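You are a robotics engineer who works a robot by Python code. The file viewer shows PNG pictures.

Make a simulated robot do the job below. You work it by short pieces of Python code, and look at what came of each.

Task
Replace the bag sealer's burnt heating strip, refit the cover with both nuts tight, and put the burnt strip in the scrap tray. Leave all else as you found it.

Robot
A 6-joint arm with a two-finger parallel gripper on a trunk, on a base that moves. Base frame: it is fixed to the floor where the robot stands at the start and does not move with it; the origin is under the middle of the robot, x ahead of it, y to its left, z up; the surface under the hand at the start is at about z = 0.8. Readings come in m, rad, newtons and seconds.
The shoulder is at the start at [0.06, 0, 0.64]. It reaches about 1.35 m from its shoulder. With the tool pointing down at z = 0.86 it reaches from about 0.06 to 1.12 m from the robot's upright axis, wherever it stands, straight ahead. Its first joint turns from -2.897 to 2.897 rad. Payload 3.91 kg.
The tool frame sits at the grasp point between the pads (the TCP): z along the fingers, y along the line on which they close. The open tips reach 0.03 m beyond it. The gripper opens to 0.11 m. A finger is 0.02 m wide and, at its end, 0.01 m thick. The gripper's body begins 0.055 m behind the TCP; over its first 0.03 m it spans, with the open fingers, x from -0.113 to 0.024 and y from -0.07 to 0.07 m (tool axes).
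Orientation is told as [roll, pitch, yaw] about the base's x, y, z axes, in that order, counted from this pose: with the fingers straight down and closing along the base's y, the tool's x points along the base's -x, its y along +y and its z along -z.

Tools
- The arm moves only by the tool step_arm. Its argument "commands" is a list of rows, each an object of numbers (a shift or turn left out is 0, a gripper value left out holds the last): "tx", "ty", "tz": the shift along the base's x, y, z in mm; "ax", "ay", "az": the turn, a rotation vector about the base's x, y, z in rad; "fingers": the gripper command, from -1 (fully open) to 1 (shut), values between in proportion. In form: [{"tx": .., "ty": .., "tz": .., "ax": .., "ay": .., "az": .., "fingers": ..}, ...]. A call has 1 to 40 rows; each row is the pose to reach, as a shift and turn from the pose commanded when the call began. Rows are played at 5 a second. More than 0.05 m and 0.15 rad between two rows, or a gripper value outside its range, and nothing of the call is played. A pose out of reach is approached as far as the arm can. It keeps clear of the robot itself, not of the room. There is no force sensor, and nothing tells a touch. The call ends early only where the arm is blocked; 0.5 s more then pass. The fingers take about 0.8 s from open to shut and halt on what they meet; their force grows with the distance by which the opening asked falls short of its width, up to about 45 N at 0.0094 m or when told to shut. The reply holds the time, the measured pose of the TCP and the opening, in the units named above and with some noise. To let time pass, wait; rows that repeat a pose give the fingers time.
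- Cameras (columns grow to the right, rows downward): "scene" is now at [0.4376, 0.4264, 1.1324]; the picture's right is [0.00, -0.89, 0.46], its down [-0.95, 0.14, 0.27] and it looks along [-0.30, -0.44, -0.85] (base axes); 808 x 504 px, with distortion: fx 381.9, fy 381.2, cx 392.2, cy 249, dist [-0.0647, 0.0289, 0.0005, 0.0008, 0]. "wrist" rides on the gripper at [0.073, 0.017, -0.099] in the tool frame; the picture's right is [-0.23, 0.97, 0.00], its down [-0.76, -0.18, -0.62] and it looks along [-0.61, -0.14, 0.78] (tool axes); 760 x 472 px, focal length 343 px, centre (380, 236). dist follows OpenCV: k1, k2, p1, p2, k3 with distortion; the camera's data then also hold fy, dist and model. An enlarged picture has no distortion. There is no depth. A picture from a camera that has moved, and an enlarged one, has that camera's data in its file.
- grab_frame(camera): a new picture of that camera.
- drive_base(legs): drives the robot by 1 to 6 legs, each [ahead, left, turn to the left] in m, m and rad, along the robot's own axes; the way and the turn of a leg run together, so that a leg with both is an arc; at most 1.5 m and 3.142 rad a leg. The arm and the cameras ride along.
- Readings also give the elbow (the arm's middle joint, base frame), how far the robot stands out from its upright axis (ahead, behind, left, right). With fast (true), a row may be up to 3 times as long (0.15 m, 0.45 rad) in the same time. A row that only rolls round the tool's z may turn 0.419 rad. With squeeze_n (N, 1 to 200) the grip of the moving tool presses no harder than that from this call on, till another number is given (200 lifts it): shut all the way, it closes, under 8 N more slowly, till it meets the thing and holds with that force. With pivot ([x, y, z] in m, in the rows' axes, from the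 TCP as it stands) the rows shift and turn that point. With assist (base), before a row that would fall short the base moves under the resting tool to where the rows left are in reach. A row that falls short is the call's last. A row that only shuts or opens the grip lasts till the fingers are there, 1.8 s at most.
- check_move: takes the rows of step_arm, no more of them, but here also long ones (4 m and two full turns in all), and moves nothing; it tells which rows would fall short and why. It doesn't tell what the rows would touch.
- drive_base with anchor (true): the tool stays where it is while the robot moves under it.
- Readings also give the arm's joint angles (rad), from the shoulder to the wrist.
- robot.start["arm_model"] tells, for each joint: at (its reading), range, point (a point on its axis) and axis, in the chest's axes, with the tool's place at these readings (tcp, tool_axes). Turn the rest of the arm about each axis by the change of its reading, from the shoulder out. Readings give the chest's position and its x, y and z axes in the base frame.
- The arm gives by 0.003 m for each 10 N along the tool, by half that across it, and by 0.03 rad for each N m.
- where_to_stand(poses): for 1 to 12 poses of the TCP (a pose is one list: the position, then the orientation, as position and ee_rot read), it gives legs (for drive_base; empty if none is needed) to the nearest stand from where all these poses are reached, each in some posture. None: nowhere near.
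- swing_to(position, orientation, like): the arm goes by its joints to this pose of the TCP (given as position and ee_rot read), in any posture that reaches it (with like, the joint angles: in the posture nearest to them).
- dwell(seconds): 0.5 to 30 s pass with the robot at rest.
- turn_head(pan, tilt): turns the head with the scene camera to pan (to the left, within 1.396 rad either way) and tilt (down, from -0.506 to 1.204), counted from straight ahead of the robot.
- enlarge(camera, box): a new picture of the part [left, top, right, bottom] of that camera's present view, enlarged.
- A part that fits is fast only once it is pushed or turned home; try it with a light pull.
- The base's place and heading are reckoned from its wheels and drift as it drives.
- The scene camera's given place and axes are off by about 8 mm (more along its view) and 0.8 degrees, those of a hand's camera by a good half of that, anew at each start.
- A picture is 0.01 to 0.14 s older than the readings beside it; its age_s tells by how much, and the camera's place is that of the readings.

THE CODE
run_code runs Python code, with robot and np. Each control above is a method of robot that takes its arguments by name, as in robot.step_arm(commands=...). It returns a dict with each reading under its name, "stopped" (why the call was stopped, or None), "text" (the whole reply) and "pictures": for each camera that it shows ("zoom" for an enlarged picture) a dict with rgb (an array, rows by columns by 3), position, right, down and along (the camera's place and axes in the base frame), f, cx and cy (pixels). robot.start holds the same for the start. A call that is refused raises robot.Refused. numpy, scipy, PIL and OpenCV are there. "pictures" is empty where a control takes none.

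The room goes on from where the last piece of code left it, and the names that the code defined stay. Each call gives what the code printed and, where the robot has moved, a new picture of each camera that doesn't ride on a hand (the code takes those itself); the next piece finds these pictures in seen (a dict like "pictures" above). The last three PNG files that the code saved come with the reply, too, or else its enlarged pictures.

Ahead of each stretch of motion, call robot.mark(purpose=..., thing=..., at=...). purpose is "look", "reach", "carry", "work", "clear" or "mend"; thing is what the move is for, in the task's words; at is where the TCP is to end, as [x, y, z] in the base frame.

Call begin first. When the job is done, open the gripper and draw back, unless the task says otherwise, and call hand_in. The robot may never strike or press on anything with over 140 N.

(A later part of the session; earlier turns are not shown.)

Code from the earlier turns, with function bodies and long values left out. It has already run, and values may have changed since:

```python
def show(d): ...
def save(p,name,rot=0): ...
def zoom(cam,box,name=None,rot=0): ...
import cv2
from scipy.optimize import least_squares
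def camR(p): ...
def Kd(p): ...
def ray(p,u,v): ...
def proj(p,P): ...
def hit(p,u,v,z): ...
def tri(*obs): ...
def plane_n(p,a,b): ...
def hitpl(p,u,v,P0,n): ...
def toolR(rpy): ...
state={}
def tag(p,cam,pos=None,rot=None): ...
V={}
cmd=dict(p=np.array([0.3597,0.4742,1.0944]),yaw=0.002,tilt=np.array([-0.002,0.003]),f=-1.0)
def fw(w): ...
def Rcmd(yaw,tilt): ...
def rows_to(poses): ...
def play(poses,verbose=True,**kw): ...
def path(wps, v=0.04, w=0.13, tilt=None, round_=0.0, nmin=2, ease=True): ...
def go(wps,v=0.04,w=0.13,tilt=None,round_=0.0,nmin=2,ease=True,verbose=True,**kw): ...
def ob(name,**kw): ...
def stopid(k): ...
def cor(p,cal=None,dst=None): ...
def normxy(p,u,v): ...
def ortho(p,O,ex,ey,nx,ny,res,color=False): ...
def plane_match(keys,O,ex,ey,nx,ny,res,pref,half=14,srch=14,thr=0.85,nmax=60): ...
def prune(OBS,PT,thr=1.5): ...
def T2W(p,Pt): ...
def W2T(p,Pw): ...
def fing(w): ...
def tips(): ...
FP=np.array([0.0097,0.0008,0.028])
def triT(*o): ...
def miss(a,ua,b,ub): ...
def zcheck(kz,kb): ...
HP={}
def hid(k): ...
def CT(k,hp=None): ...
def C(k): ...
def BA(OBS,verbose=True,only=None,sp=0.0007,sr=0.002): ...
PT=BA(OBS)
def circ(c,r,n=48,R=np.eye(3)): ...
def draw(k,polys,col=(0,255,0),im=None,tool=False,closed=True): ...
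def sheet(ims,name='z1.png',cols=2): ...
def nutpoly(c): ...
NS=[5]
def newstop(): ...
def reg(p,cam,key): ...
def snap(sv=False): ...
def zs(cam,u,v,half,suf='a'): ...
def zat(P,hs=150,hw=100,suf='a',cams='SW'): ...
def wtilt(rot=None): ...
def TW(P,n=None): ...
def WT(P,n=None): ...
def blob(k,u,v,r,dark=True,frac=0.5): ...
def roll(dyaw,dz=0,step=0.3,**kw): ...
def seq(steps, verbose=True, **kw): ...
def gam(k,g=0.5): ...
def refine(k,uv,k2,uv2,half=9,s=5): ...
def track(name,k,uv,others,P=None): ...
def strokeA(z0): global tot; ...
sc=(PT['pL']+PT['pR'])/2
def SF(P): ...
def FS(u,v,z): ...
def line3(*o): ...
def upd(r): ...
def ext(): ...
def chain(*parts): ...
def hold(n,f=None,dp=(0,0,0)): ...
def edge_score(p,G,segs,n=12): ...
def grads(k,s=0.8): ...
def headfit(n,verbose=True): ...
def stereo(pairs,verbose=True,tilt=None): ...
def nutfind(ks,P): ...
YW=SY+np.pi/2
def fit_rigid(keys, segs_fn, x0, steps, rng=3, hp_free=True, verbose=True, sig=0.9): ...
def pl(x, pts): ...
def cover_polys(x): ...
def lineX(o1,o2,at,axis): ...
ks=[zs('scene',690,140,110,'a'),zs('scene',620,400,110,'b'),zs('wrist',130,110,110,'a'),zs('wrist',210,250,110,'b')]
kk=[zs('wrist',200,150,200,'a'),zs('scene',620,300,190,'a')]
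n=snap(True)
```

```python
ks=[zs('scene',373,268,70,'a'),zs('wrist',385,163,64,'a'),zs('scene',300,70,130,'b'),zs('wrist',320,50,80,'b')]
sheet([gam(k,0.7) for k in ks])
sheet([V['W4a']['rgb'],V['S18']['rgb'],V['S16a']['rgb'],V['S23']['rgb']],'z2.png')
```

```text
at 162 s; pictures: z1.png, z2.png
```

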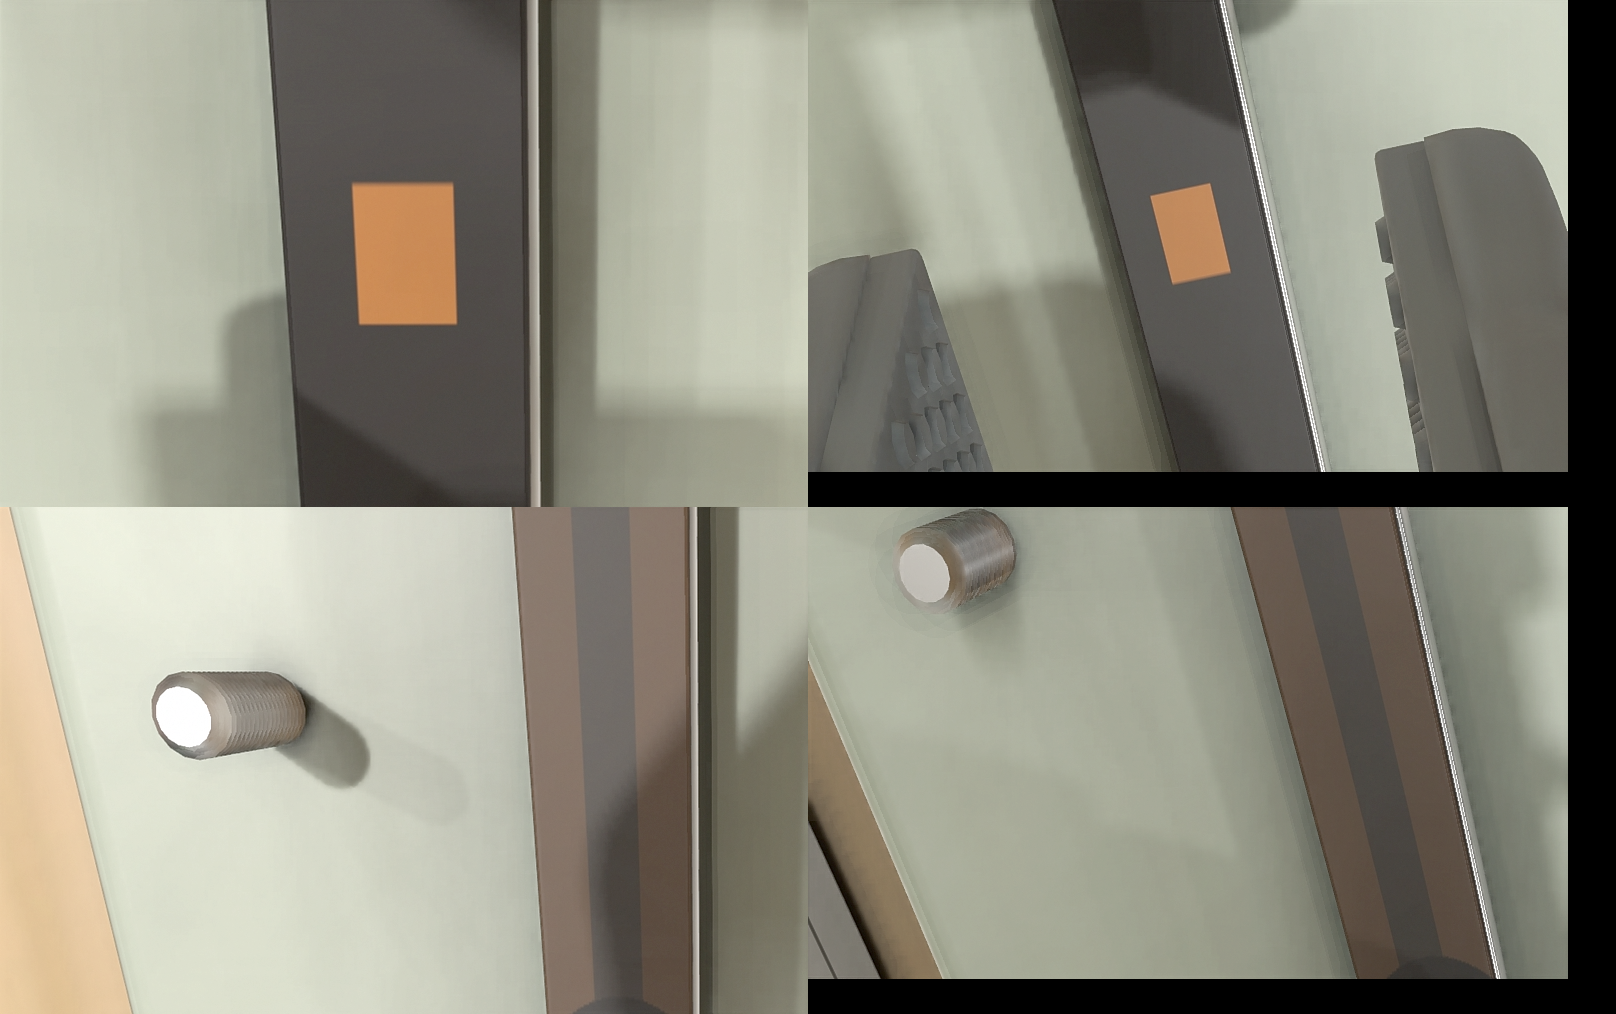

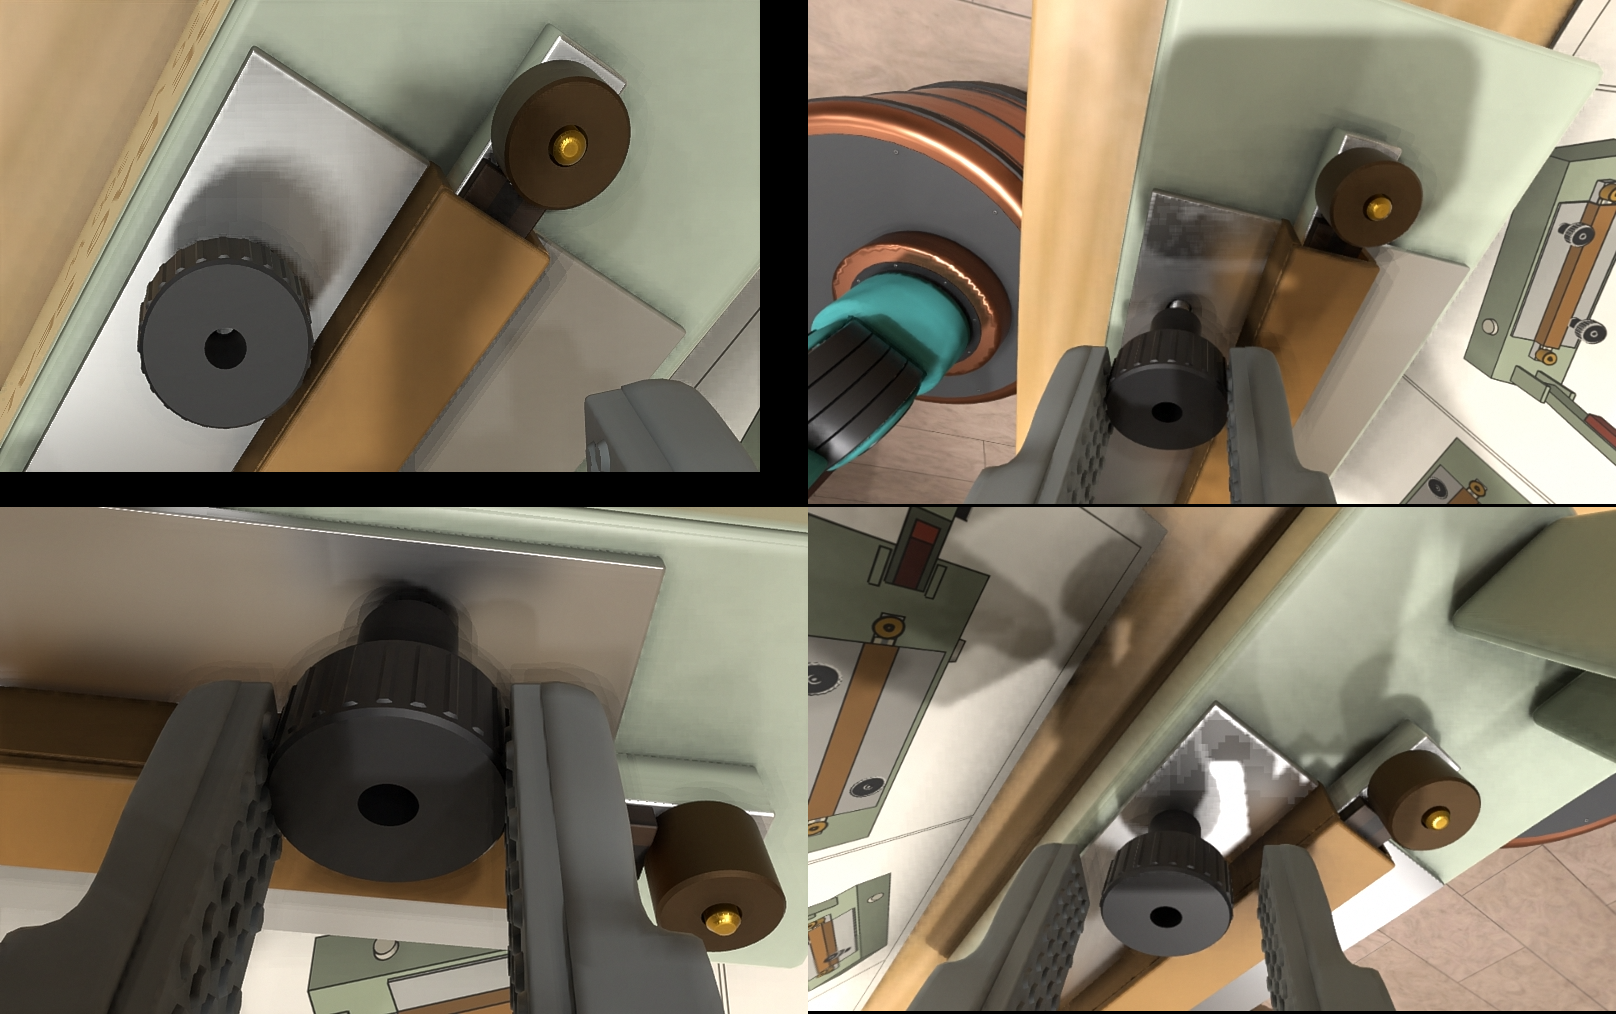

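```python
P=stereo([('S36a',(352,183),'W36a',(422.5,272.5)),('S36a',(453,182.5),'W36a',(365,284)),('S36a',(457,324),'W36a',(343,195.5)),('S36a',(359.5,324),'W36a',(402.5,183.5))])
print('SF',SF(TW(P))*1000); zt=P[:,2].mean()
def hitT(k,u,v,z): return hit(CT(k),u,v,z)
for k,uvs in (('S36a',[(270,0),(303,500),(521,0),(527,500)]),('W36a',[(246,0),(371,470),(407,0),(508,470)]),('W36b',[(425,0),(551,470),(582,0),(683,470)]),('S36b',[(513,0),(548,500),(687,0),(692,500)])):
    print(k,[(hitT(k,*uv,zt)*1000).round(1)[:2].tolist() for uv in uvs])
HP['18']=np.array([-0.0067,-0.0098])
print('bed corner near-left top',SF(tri((C('W4a'),560,36),(C('S18'),538,132),(C('S16a'),773,307))[0])*1000,'far-left top',SF(tri((C('W4a'),625,82),(C('S18'),593,146))[0])*1000,'near-left bottom',SF(tri((C('W4a'),549,23),(C('S18'),529,128),(C('S16a'),755,261))[0])*1000)
print('studA',SF(tri((C('S36b'),183,209),(C('S22b'),387,359),(C('S30a'),176,206))[0])*1000, 'tool',hitT('S36b',183,209,WT(FS(-.031,.065,.8805))[2]))
print('studB',SF(tri((C('W36b'),116,66),(C('W30a'),102,30),(C('W31'),230,33))[0])*1000,SF(hit(C('W36b'),116,66,0.8805))*1000)
print('eyelet top',SF(tri((C('W4a'),568,143),(C('S4a'),259,296),(C('S5a'),351,459),(C('S16a'),722,411))[0])*1000, SF(PT['pL'])*1000)
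k='S16a'; c=FS(0,0.115,0)
sheet([draw(k,[circ(c+[0,0,z],r_) for z,r_ in ((0.8815,0.01),(0.8815,0.003),(0.8675,0.01),(0.8845,0.0012))]+[np.array([FS(-0.006,0.1,z),FS(-0.006,0.108,z)]) for z in (0.8675,0.8715)]) for k in ('S16a','S5a','W4a','S4a')])
```

```text
head [-7.  -9.6] miss [ 0.04  0.02 -0.03 -0.04] 
 tool mm [[-14.56, 2.22, 63.06], [-14.56, -3.0, 63.14], [-5.9, -2.99, 63.23], [-5.93, 2.23, 63.16]] 
 world [[0.422, 0.3708, 0.8738], [0.4272, 0.3712, 0.8737], [0.4278, 0.3626, 0.8737], [0.4226, 0.3622, 0.8737]]
SF [[ -2.9523  12.6201 873.7718]
 [  2.26    12.609  873.7175]
 [  2.2431   3.9563 873.6578]
 [ -2.9822   3.9957 873.7098]]
S36a [[-24.8, 5.9], [5.7, 5.9], [-24.8, -6.6], [5.6, -6.7]]
W36a [[12.5, -6.7], [-33.8, -6.8], [9.6, 6.0], [-36.7, 5.8]]
W36b [[62.2, -6.6], [23.6, -6.6], [59.3, 6.0], [20.7, 5.9]]
S36b [[-80.0, 6.1], [-43.2, 5.9], [-79.9, -6.7], [-43.1, -6.8]]
bed corner near-left top [ -6.8002 126.2057 869.7755] far-left top [  7.7854 126.3454 866.0896] near-left bottom [ -6.4417 126.2695 860.5985]
studA [-30.5824  64.8824 881.467 ] tool [-0.0666  0.0304  0.056 ]
studB [ 32.825  -65.2528 874.2127] [ 30.5209 -65.8875 880.5   ]
eyelet top [ -0.0445 115.4543 883.5001] [  0.     115.4345 884.3242]
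at 162 s; pictures: z1.png
```

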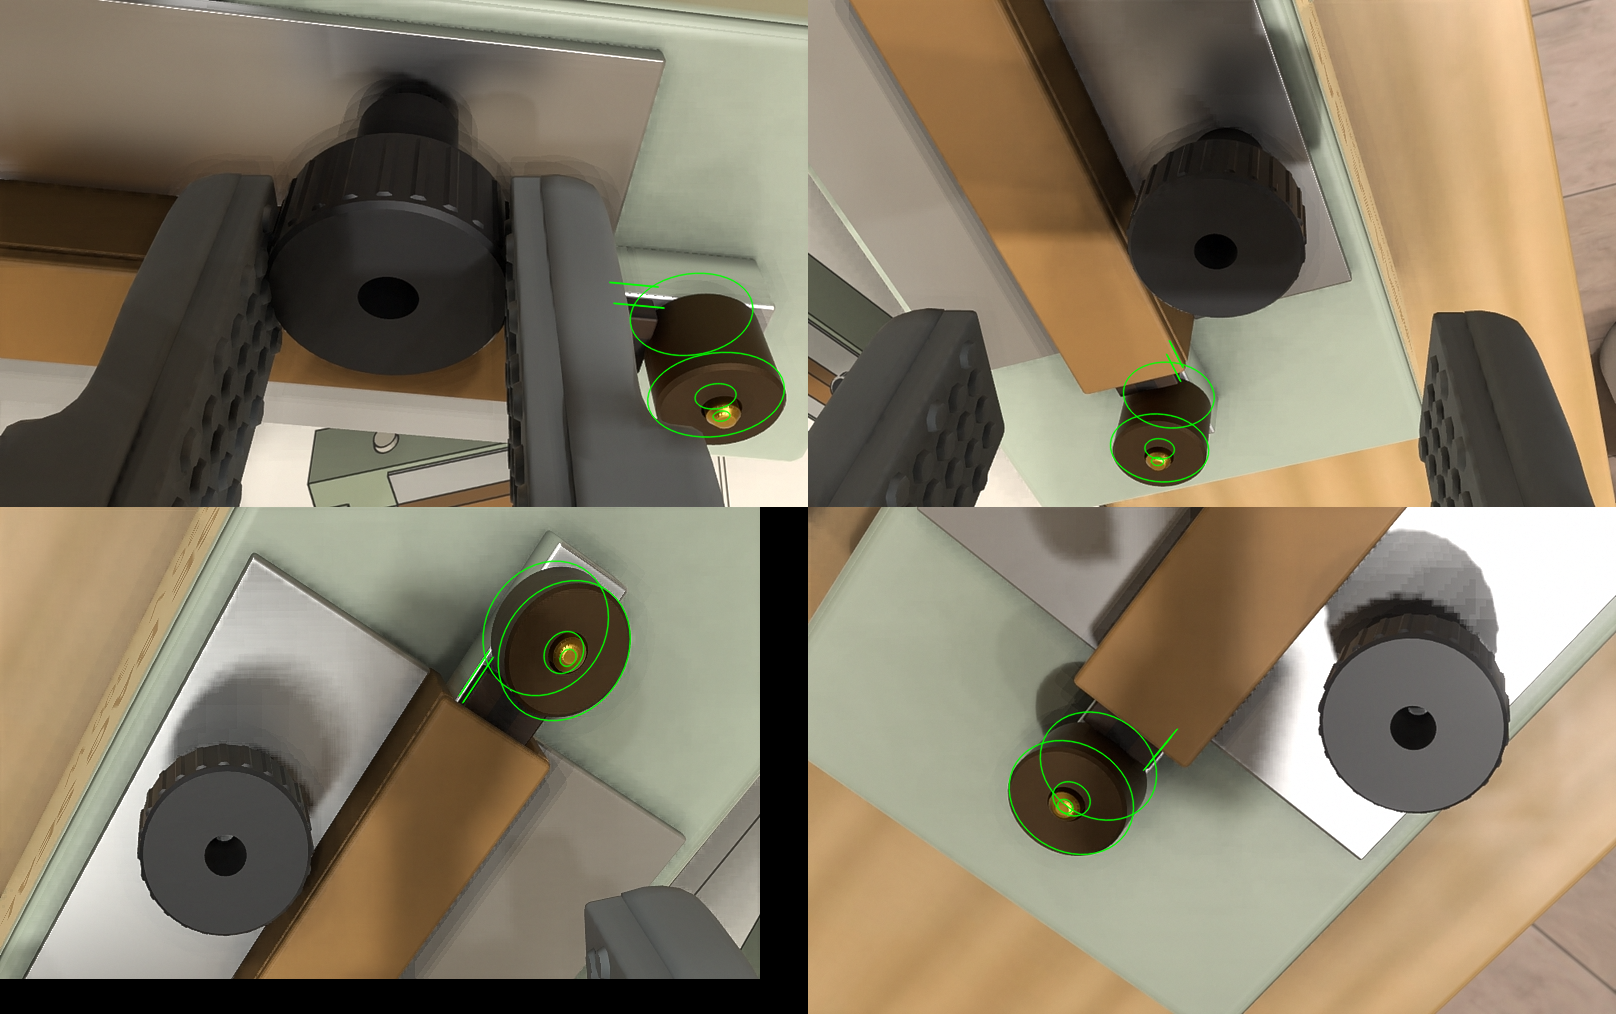

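```python
go([(cmd['p'][0]+0.0003,cmd['p'][1]+0.001,0.899,None,fw(0.022))],v=0.015,tilt=(0.001,0.001)); print(wtilt())
n=snap(); c=FS(0,0.0083,0.8737); ks=zat(c,100,64)
sheet([gam(k,0.7) for k in ks])
```

```text
t 163.6 pos [0.4271 0.3602 0.9011] err mm [0.952  0.7384 2.1   ] rot [-0.002 -0.003  1.642] cmdyaw 1.647 grip 0.0221 q [-0.777 -0.117  0.     2.005  0.002  1.25  -0.866]
[ 0.0031 -0.0018]
stop 37
at 164 s; pictures: scene, z1.png
```

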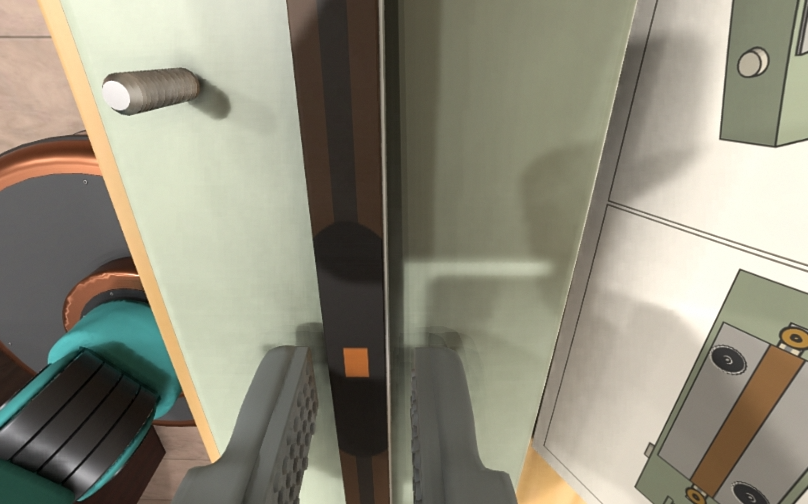

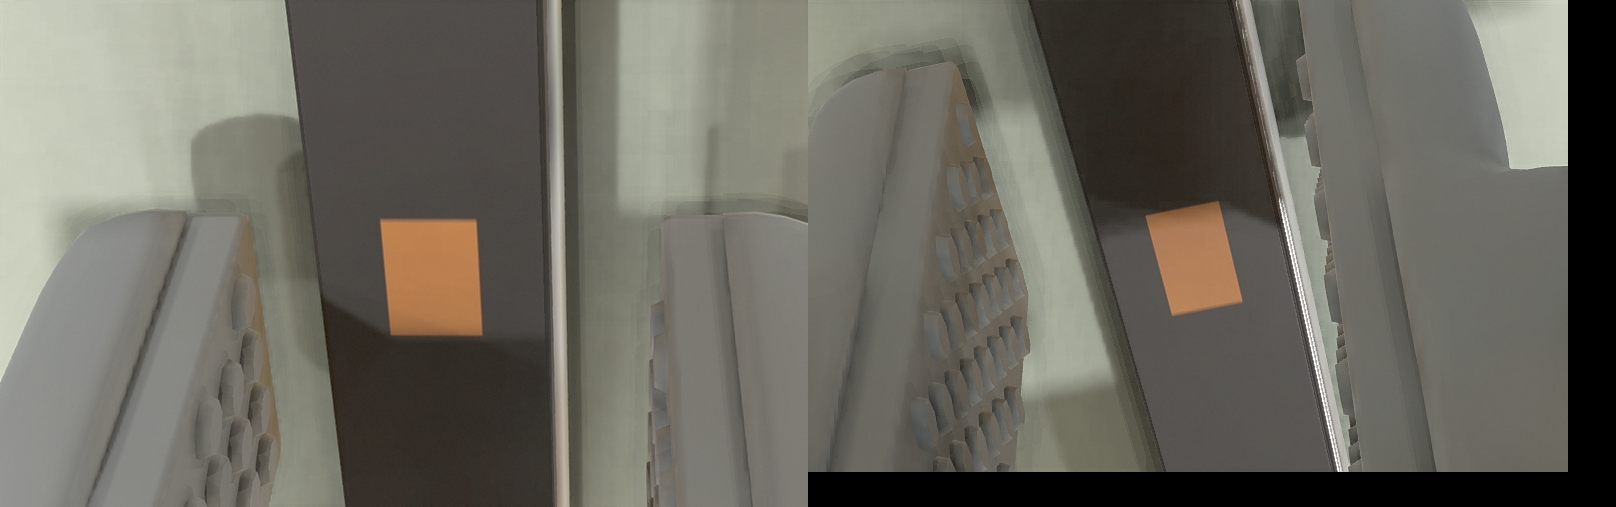

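```python
P=stereo([('S37a',(380.5,219.5),'W37a',(434.5,302)),('S37a',(476,219.5),'W37a',(364,316)),('S37a',(483,335),'W37a',(338,215.5)),('S37a',(391,334.5),'W37a',(411,201.5))]); print(P.mean(0)*1000)
print('tips',triT(('S37a',664,217),('W37a',221,352)),triT(('S37a',281,460),('W37a',491,-35)))
for k,uv in (('S37a',(246,216)),('S37a',(664,217)),('W37a',(145,62))):
    o,w=ray(CT(k),*uv); xx=-FP[0] if k[0]=='S' else FP[0]; print(k,(o+w*(xx-o[0])/w[0])*1000)
```

```text
head [-9.4 -8.2] miss [-0.02  0.07 -0.02 -0.06] 
 tool mm [[-11.87, 3.99, 26.0], [-11.91, -1.22, 26.0], [-3.3, -1.22, 26.12], [-3.31, 4.0, 26.07]] 
 world [[0.4223, 0.3718, 0.8751], [0.4275, 0.3723, 0.8751], [0.4281, 0.3637, 0.875], [0.4229, 0.3633, 0.875]]
[-7.5971  1.388  26.0485]
tips (array([-12.41, -11.71,  25.65]), array([0.45, 0.45])) (array([11.19, 12.45, 29.49]), array([0.11, 0.11]))
S37a [-9.5211 12.1266 28.7715]
S37a [ -9.5211 -11.4223  28.9819]
W37a [  9.5211 -11.8531  29.6067]
at 164 s; pictures: none, as the robot has not moved
```

```python
play(chain(lambda:hold(1,None,(-0.0014,-0.0001,0)),lambda:hold(4,1.0)),squeeze_n=30)
n=snap(); nB0=n; burnt_grasp=dict(cmd=dict(cmd),state=dict(state))
k0=zat(FS(0,0.0083,0.8737),100,64)
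robot.mark(purpose='carry',thing='burnt strip to the scrap tray',at=[0.423,-0.10,0.84])
go([(None,None,cmd['p'][2]+0.008)],v=0.004)
n=snap(True); k1=zat(TW([-0.0076,0,0.026]),100,64)
sheet([gam(k,0.7) for k in k0+k1])
```

```text
t 165.3 pos [0.4261 0.359  0.9009] err mm [ 1.352  -0.3616  1.9   ] rot [ 0.    -0.003  1.642] cmdyaw 1.647 grip 0.012 q [-0.778 -0.119  0.     2.007  0.002  1.25  -0.864]
stop 38
t 166.5 pos [0.4258 0.3597 0.9058] err mm [ 1.052   0.3384 -1.2   ] rot [ 0.    -0.003  1.645] cmdyaw 1.647 grip 0.012 q [-0.778 -0.122  0.     1.998  0.     1.262 -0.864]
stop 39
at 166 s; pictures: scene, w.png, z1.png
```

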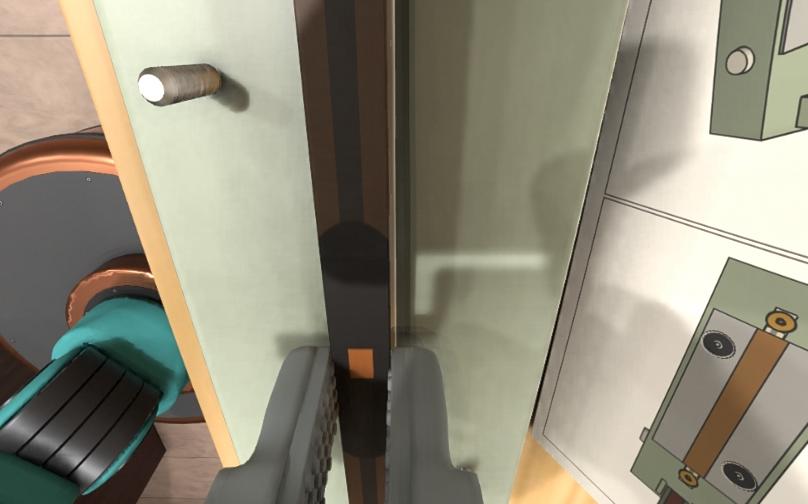

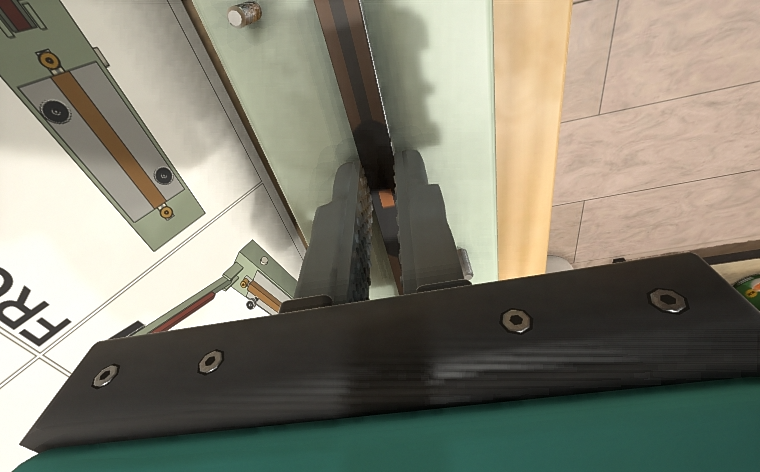

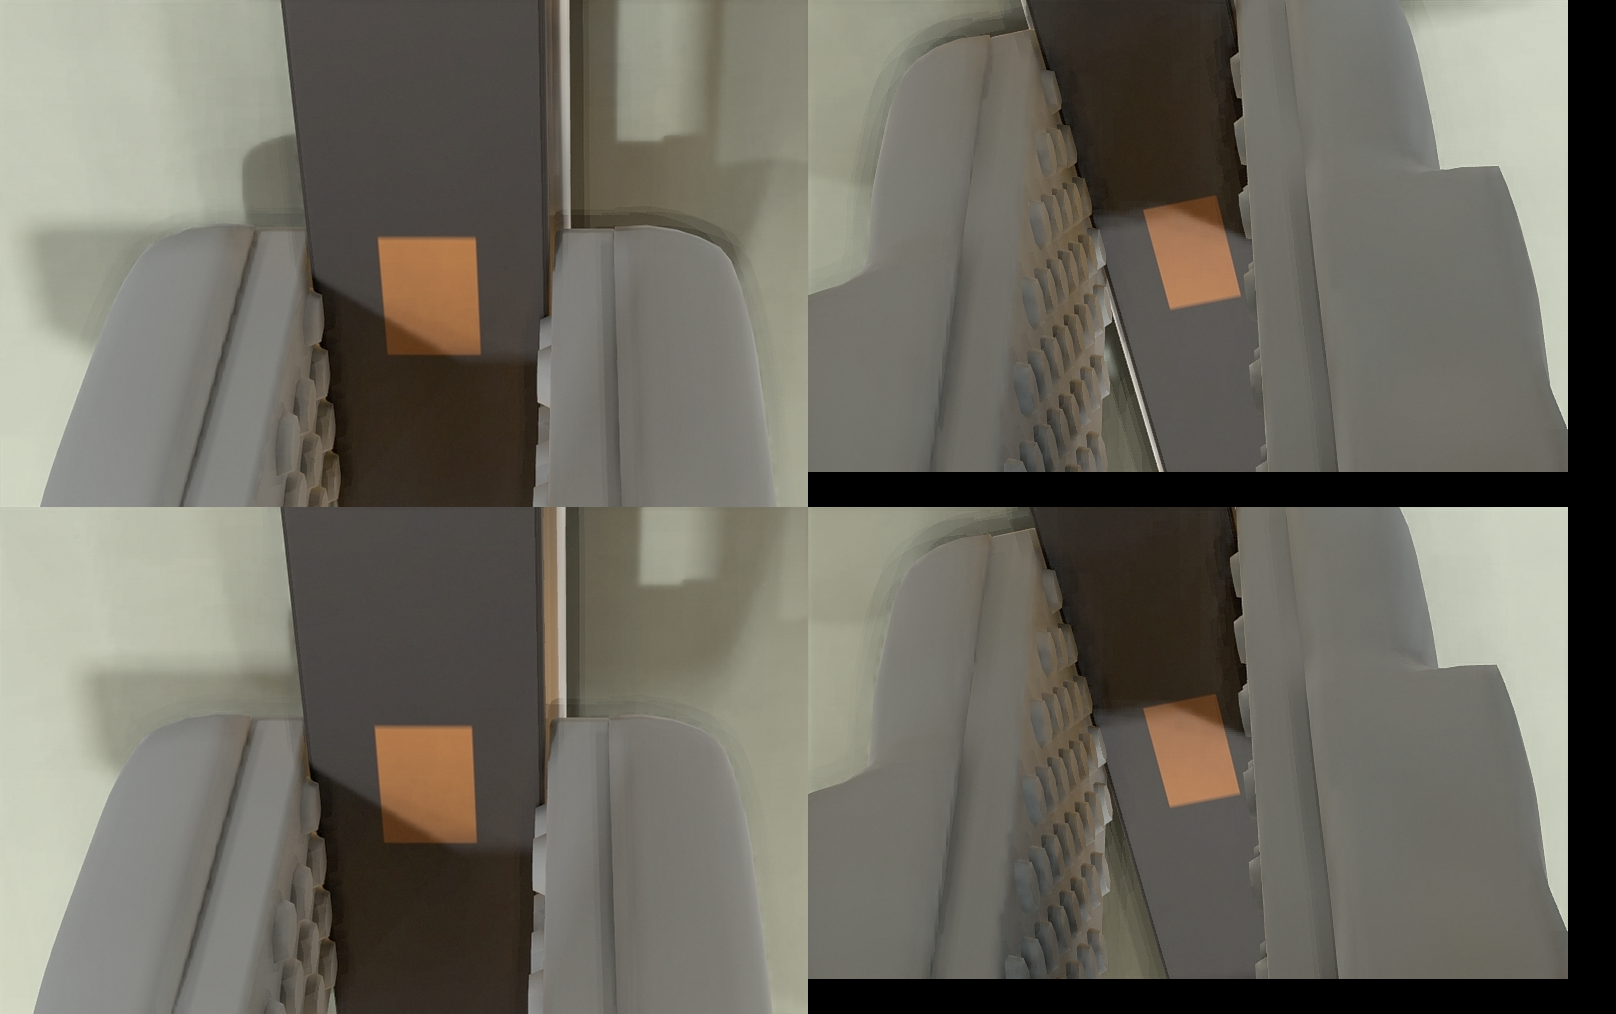

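```python
go([(None,None,0.93)],v=0.008)
n=snap(True)
HP['35']=np.array([-0.008,-0.009])
print('rim far edge',lineX(('S35',(283,20),(330,400)),('W35',(427,20),(446,140)),-0.1,1))
print('rim near edge',lineX(('S35',(30,20),(180,390)),('W35',(606,20),(578,230)),-0.1,1))
print('ends',hit(C('S35'),305,441,0.825),hit(C('W35'),545,250,0.825))
ims=[]
for k,z in (('S35',0.825),('W35',0.825),('S35',0.803),('W35',0.803)):
    im,_=ortho(C(k),np.array([0.68,0.1,z]),[0,-1,0],[-1,0,0],800,700,0.0005,True); im=im.copy()
    for i in range(0,800,100): cv2.line(im,(i,0),(i,699),(0,255,255),1); cv2.putText(im,'%.2f'%(0.1-i/2000),(i+2,12),0,0.4,(255,255,255))
    for j in range(60,700,100): cv2.line(im,(0,j),(799,j),(0,255,255),1); cv2.putText(im,'%.2f'%(0.68-j/2000),(2,j-2),0,0.4,(255,255,255))
    ims.append(im)
sheet(ims[:2])
```

```text
t 167.7 pos [0.4267 0.3592 0.9313] err mm [ 1.952  -0.1616  1.3   ] rot [ 0.001 -0.001  1.641] cmdyaw 1.647 grip 0.012 q [-0.777 -0.129  0.     1.96   0.     1.309 -0.866]
stop 40
rim far edge [ 0.4667 -0.1     0.813 ]
rim near edge [ 0.3693 -0.1     0.8162]
ends [ 0.4617 -0.2543  0.825 ] [0.3853 0.0426 0.825 ]
at 168 s; pictures: scene, w.png, z1.png
```

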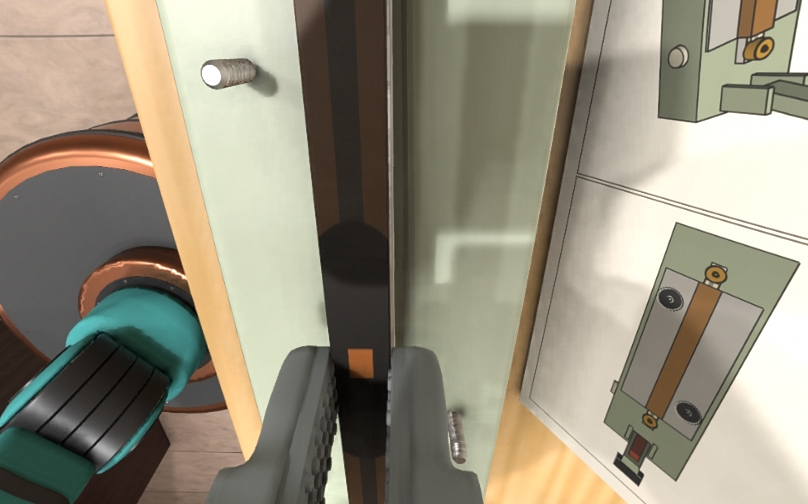

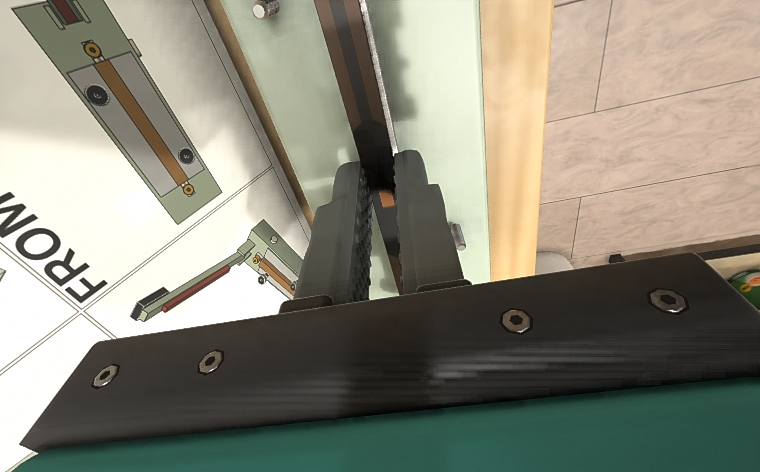

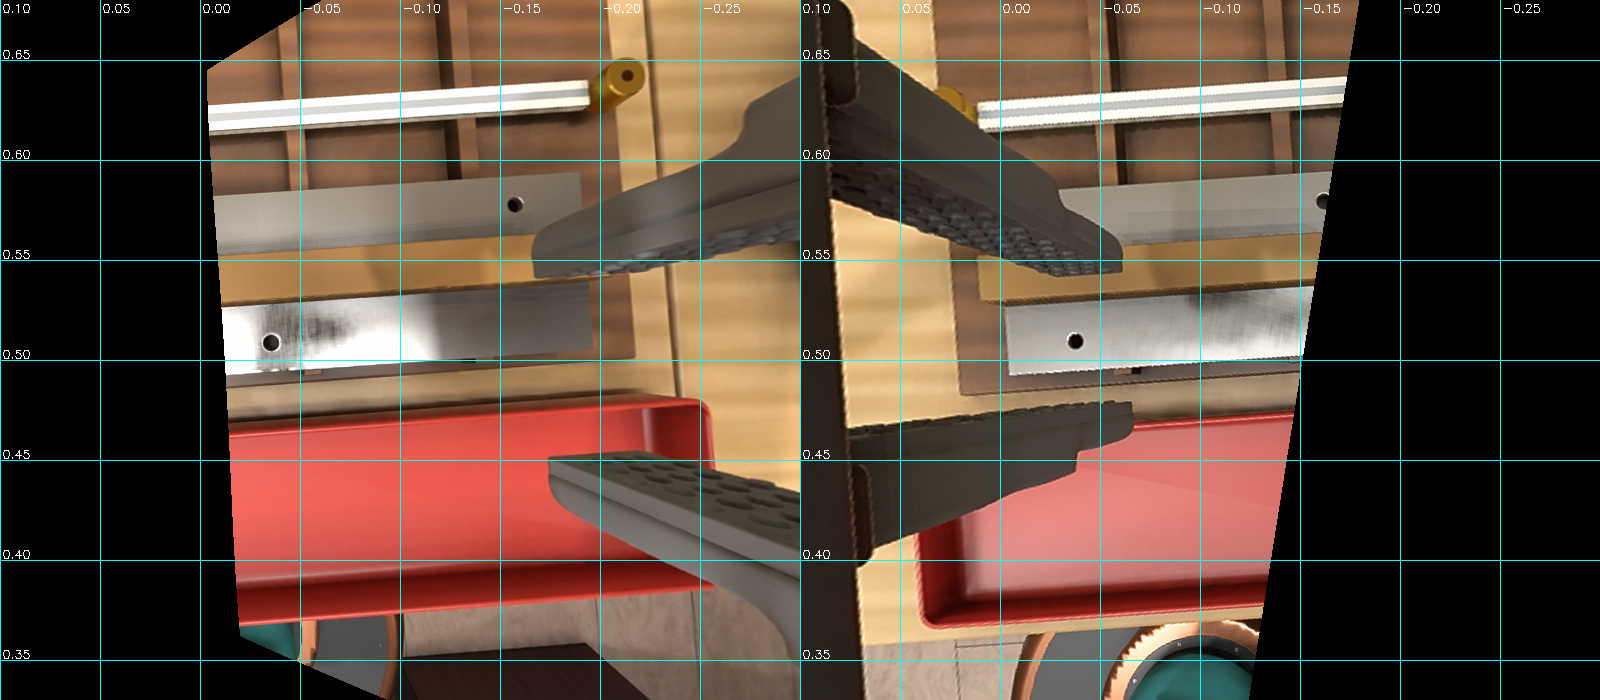

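```python
ps=chain(lambda:path([(0.40,0.355,0.94),(0.32,0.32,0.942),(0.32,-0.04,0.935),(0.41,-0.105,0.90),(0.4235,-0.107,0.875),(0.4235,-0.107,0.843)],v=0.042,round_=0.7))
print(len(ps),robot.check_move(commands=rows_to(ps))['text'])
play(ps); print(wtilt())
n=snap(True)
```

```text
17 every row is in reach
t 172.4 pos [ 0.4233 -0.108   0.8436] err mm [-0.2 -1.   0.6] rot [ 0.001 -0.001  1.641] cmdyaw 1.647 grip 0.012 q [ 0.291 -0.325  0.     2.29   0.     1.178 -1.934]
[0.0009 0.0011]
stop 41
at 172 s; pictures: scene, w.png
```

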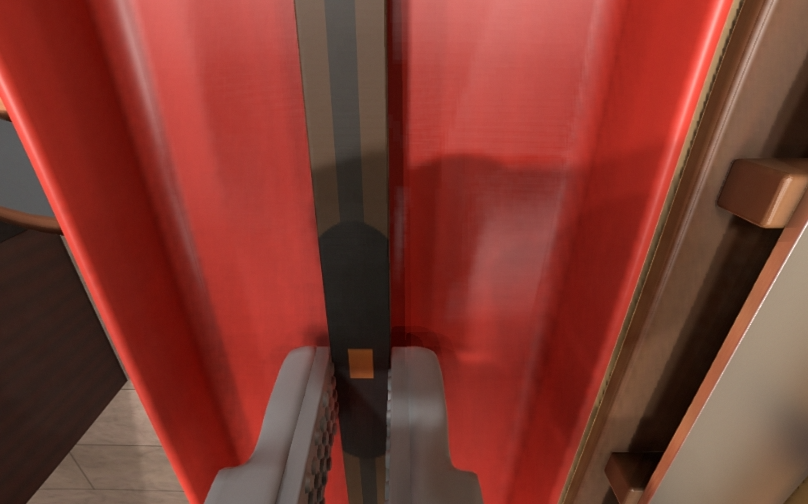

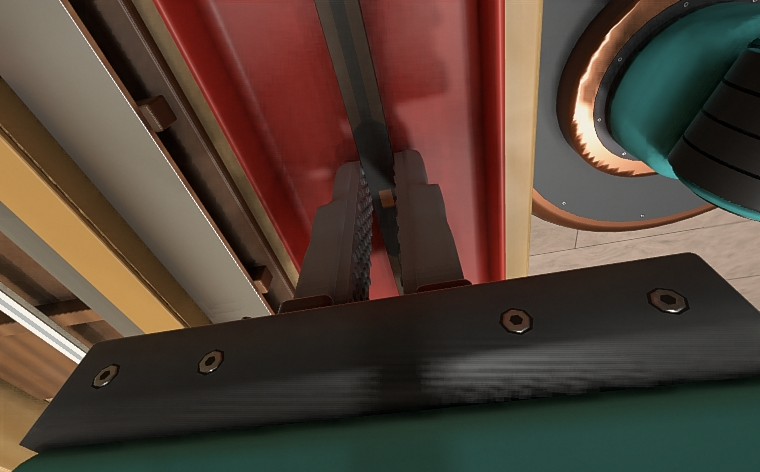

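```python
go([(None,None,0.8315)],v=0.006)
play(hold(2,fw(0.028)))
robot.mark(purpose='reach',thing='new strip',at=[0.629,-0.0935,0.849])
go([(None,None,0.885),(0.47,-0.105,0.93),(0.60,-0.095,0.95),(0.629,-0.0935,0.945,YW-0.002)],v=0.045,round_=0.7); print(wtilt())
n=snap(True)
```

```text
t 173.3 pos [ 0.4234 -0.1077  0.8338] err mm [-0.1 -0.7  2.3] rot [ 0.001 -0.001  1.641] cmdyaw 1.647 grip 0.012 q [ 0.288 -0.318  0.     2.302  0.     1.157 -1.93 ]
t 174.0 pos [ 0.4233 -0.1078  0.8338] err mm [-0.2 -0.8  2.3] rot [-0.001 -0.001  1.641] cmdyaw 1.647 grip 0.0277 q [ 0.288 -0.318  0.     2.302  0.     1.157 -1.93 ]
t 176.1 pos [ 0.6291 -0.0939  0.9466] err mm [ 0.1 -0.4  1.6] rot [ 0.002 -0.002  1.641] cmdyaw 1.640 grip 0.0279 q [ 0.164 -0.026  0.     1.827  0.     1.342 -1.806]
[0.0019 0.0021]
stop 42
at 176 s; pictures: scene, w.png
```

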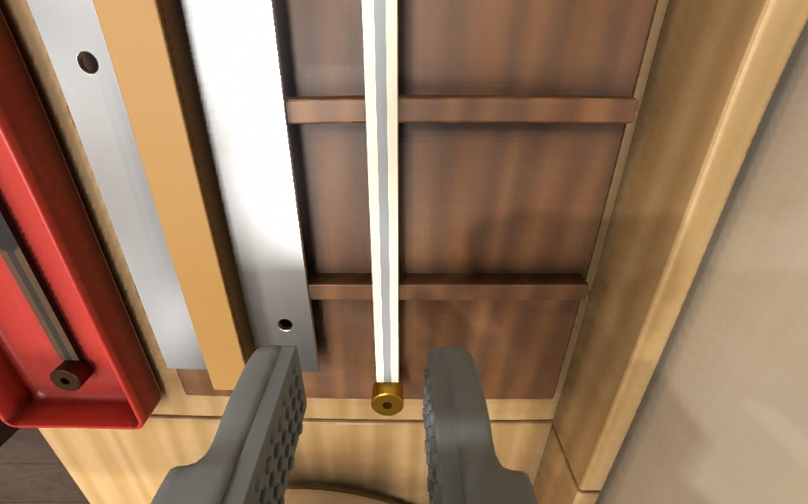

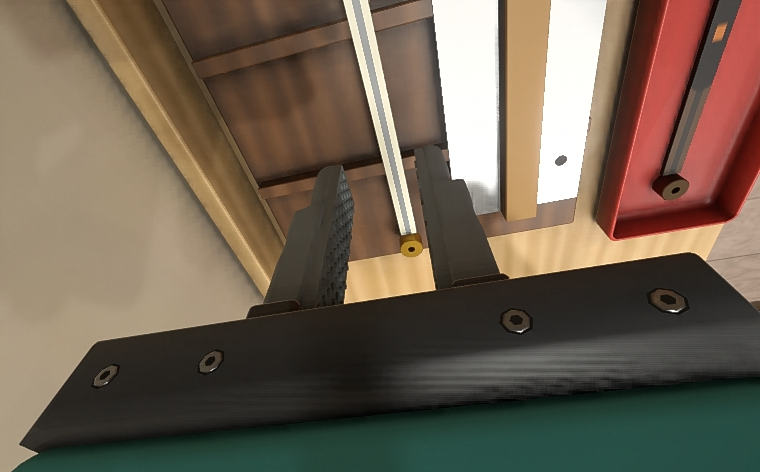

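```python
ks=[zs('scene',387,395,68,'a'),zs('wrist',411,240,64,'a'),zs('scene',383,110,68,'b'),zs('wrist',365,35,64,'b'),zs('scene',385,288,68,'c'),zs('wrist',392,165,64,'c')]
sheet([V[k]['rgb'] for k in ks])
```

```text
at 176 s; pictures: z1.png
```

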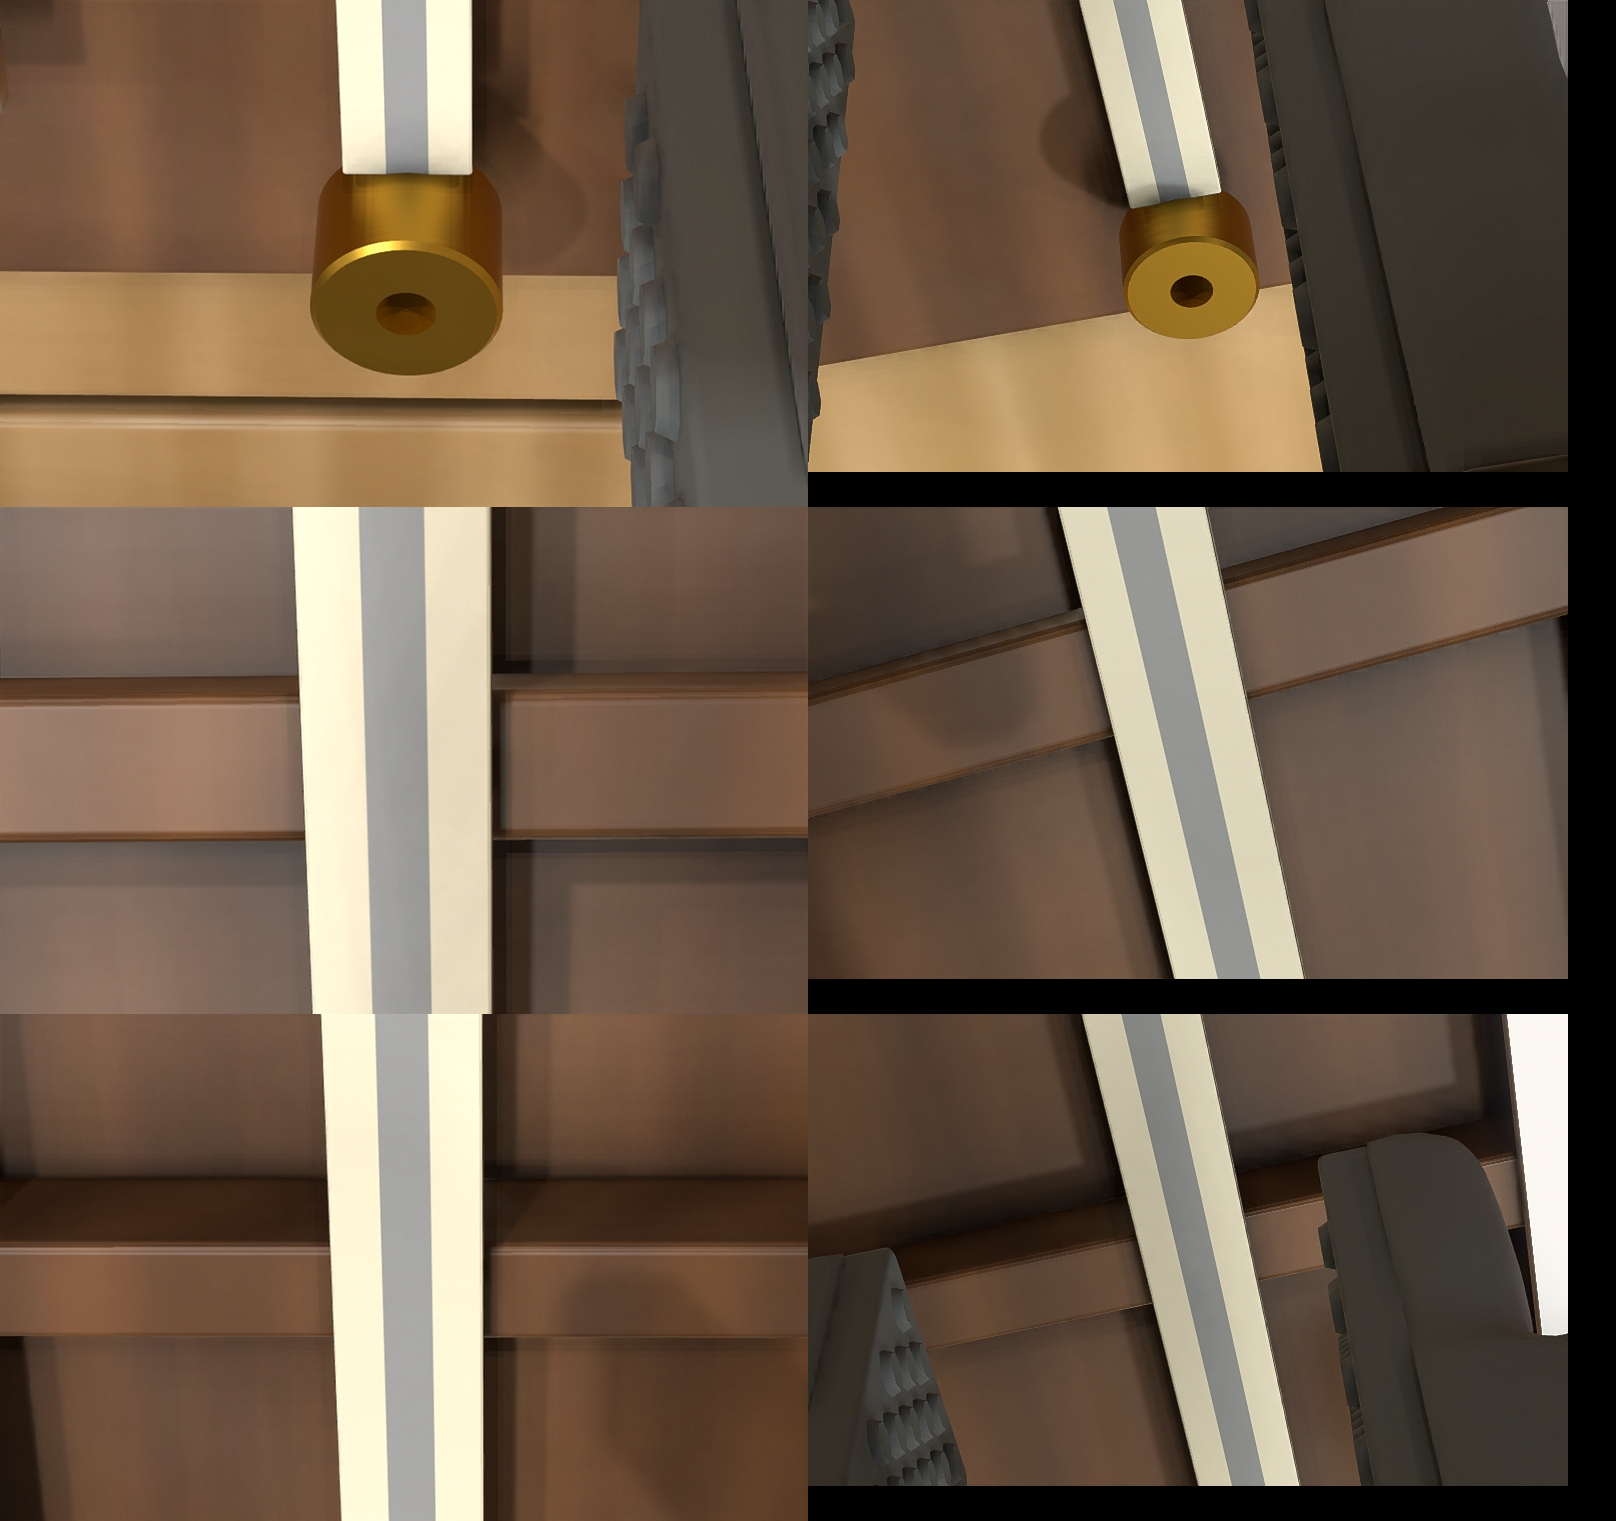

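```python
def hitTW(k,u,v,z): return hit(C(k),u,v,z)
def stripe(k,rows,u0,u1):
    # centre of the grey stripe along image rows
    g=V[k]['rgb'].astype(float)[...,0]; out=[]
    for v,(uc,hw) in zip(rows,zip(np.linspace(u0[0],u1[0],len(rows)),np.linspace(u0[1],u1[1],len(rows)))):
        row=g[v-2:v+3].mean(0); d=np.gradient(cv2.GaussianBlur(row[None],(0,0),1.0)[0]); es=[]
        for s_ in (-1,1):
            a=int(uc+s_*hw); w=np.arange(a-8,a+9); e=np.clip(s_*d[w],0,None); e=np.clip(e-0.3*e.max(),0,None); es.append((w*e).sum()/e.sum())
        out.append((np.mean(es),v,es[1]-es[0]))
    return out
HP['42']=headfit(42)
st={'S42b':stripe('S42b',[10,250,495],(391,32),(402,30)),'S42c':stripe('S42c',[10,250,495],(402,26),(412,23)),'S42a':stripe('S42a',[10,150],(404,22),(407,21)),
    'W42b':stripe('W42b',[10,235,460],(326,24),(429,21)),'W42c':stripe('W42c',[10,235,460],(335,19),(438,17)),'W42a':stripe('W42a',[10,170],(327,16),(364,15))}
eR=blob('S42a',406,314,26); eR=(406,313.5); eL=(383.5,291.5)
def f(x):
    HP['42']=np.array([x[4],HP['42'][1]]); c=x[:2]; d=np.array([-np.sin(x[3]),np.cos(x[3])]); nrm=np.array([d[1],-d[0]]); r=[]
    r+=list(hitTW('S42a',*eR,x[2])[:2]-(c-0.1151*d))+list(hitTW('W42a',*eL,x[2])[:2]-(c+0.1151*d))
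    for k,L in st.items():
        for u,v,w in L: r.append((hitTW(k,u,v,x[2]-0.0098)[:2]-c)@nrm)
    return np.array(r)*1000
o=least_squares(f,[0.629,-0.0935,0.8315,0.065,-0.008],x_scale=0.001); print(o.x,o.fun.round(2)); f(o.x); NSX=o.x.copy()
print('in tool',WT([o.x[0],o.x[1],o.x[2]])*1000,'rel yaw',o.x[3]+np.pi/2-state['rot'][2])
print('rail1',lineX(('S42b',(10,838),(800,836)),('W42c',(130,335),(500,255)),0.63,0) if 0 else lineX(('S42b',(10,332),(800,330)),('W42c',(105,272),(430,204)),0.63,0),'rail2',lineX(('S42c',(10,234),(800,236)),('W42b',(10,309),(750,107)),0.63,0))
print('hole dia',np.linalg.norm(hitTW('W42a',362,293,o.x[2])-hitTW('W42a',405,290,o.x[2])),'eyelet dia',np.linalg.norm(hitTW('S42a',310,305,o.x[2])-hitTW('S42a',502,305,o.x[2])),'band',np.linalg.norm(hitTW('S42b',293,0,o.x[2]-.01)-hitTW('S42b',491,0,o.x[2]-.01)),np.linalg.norm(hitTW('S42c',322,0,o.x[2]-.01)-hitTW('S42c',482,0,o.x[2]-.01)))
print('band end corners',[(z,round(np.linalg.norm((hitTW('S42a',407,174,z)-hitTW('W42a',368,200,z))[:2]),4)) for z in (0.820,0.822,0.824)])
```

```text
42 head [-4.9 12.7] BA [0. 0.]
[ 0.6303 -0.0953  0.8357  0.0699 -0.0063] [ 0.12  0.01 -0.03 -0.   -0.04 -0.04 -0.03 -0.01 -0.01 -0.    0.01  0.02 -0.07 -0.06 -0.03 -0.01  0.02  0.05  0.05  0.08]
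in tool [  1.7171  -1.2818 110.8915] rel yaw -0.00025828792502613496
rail1 [ 0.63   -0.0554  0.827 ] rail2 [ 0.63   -0.1337  0.8263]
hole dia 0.005878109916844004 eyelet dia 0.018622501937003412 band 0.012633952256339277 0.01265691011120122
band end corners [(0.82, np.float64(0.2248)), (0.822, np.float64(0.221)), (0.824, np.float64(0.2172))]
at 176 s; pictures: none, as the robot has not moved
```

```python
def tipfit(show=False):
    # head pan/tilt from the two near fingertip corners in enlarged pictures (present stop)
    n=NS[0]; k0='S%d'%n; w=V[k0]['grip']/2+FP[1]; keys=[]
    for s_,suf in ((1,'fl'),(-1,'fr')):
        u=proj(CT(k0,[-0.003,-0.004]),[-FP[0],s_*(w+.002),FP[2]]); keys.append(zs('scene',u[0],u[1]+15,68,suf))
    return tipfit_keys(keys,show)
def tipfit_keys(keys,show=False):
    w=V[keys[0]]['grip']/2+FP[1]; G=[grads(k,1.5) for k in keys]; a,z=FP[0],FP[2]
    def segs(i): s_=(1,-1)[i]; return [([-a,s_*(w+.0008),z],[-a,s_*(w+.0032),z])]
    ts=np.arange(-0.013,0.005,0.0002); sc_=[sum(edge_score(CT(k,[-0.004,t]),G[i],segs(i),8) for i,k in enumerate(keys)) for t in ts]
    t=ts[int(np.argmax(sc_))]
    if show: sheet([draw(k,[np.array(segs(i)[0])],im=None,tool=True) if HP.update({hid(k):np.array([HP.get(hid(k),[0,0])[0],t])}) is None else 0 for i,k in enumerate(keys)],'z2.png')
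    return t
t=tipfit(True); print(t, 'stop4',tipfit_keys(['S4fl','S4fr']),HP['4'],'stop37',tipfit_keys(['S37a','S37a']))
HP['42']=np.array([-0.008,t])
o=least_squares(f,[0.629,-0.0935,0.8315,0.065,-0.008],x_scale=0.001); print(o.x,o.fun.round(2)); f(o.x); NSX=o.x.copy()
print('in tool',WT([o.x[0],o.x[1],o.x[2]])*1000,'rel yaw',o.x[3]+np.pi/2-state['rot'][2])
print('rail1',lineX(('S42b',(10,332),(800,330)),('W42c',(105,272),(430,204)),0.63,0),'rail2',lineX(('S42c',(10,234),(800,236)),('W42b',(10,309),(750,107)),0.63,0))
print('hole dia',np.linalg.norm(hitTW('W42a',362,293,o.x[2])-hitTW('W42a',405,290,o.x[2])),'eyelet dia',np.linalg.norm(hitTW('S42a',310,305,o.x[2])-hitTW('S42a',502,305,o.x[2])),'band',np.linalg.norm(hitTW('S42b',293,0,o.x[2]-.01)-hitTW('S42b',491,0,o.x[2]-.01)),np.linalg.norm(hitTW('S42c',322,0,o.x[2]-.01)-hitTW('S42c',482,0,o.x[2]-.01)))
print('band end corners',[(z,round(np.linalg.norm((hitTW('S42a',407,174,z)-hitTW('W42a',368,200,z))[:2]),4)) for z in (0.820,0.822,0.824)])
```

```text
-0.00959999999999999 stop4 0.0016000000000000389 [-0.0052  0.0012] stop37 -0.0053999999999999795
[ 0.6304 -0.0908  0.8305  0.0704 -0.0041] [ 0.14  0.01  0.02  0.   -0.09 -0.07 -0.06 -0.02 -0.    0.02  0.04  0.06 -0.12 -0.09 -0.06 -0.02  0.02  0.07  0.07  0.11]
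in tool [ -2.8164  -1.7002 116.0828] rel yaw 0.00018057337040588983
rail1 [ 0.63   -0.051   0.8181] rail2 [ 0.63   -0.1324  0.8168]
hole dia 0.006024112317746041 eyelet dia 0.018716030464270898 band 0.013006521556539835 0.01289106531924219
band end corners [(0.82, np.float64(0.2144)), (0.822, np.float64(0.2107)), (0.824, np.float64(0.2069))]
at 176 s; pictures: z2.png
```

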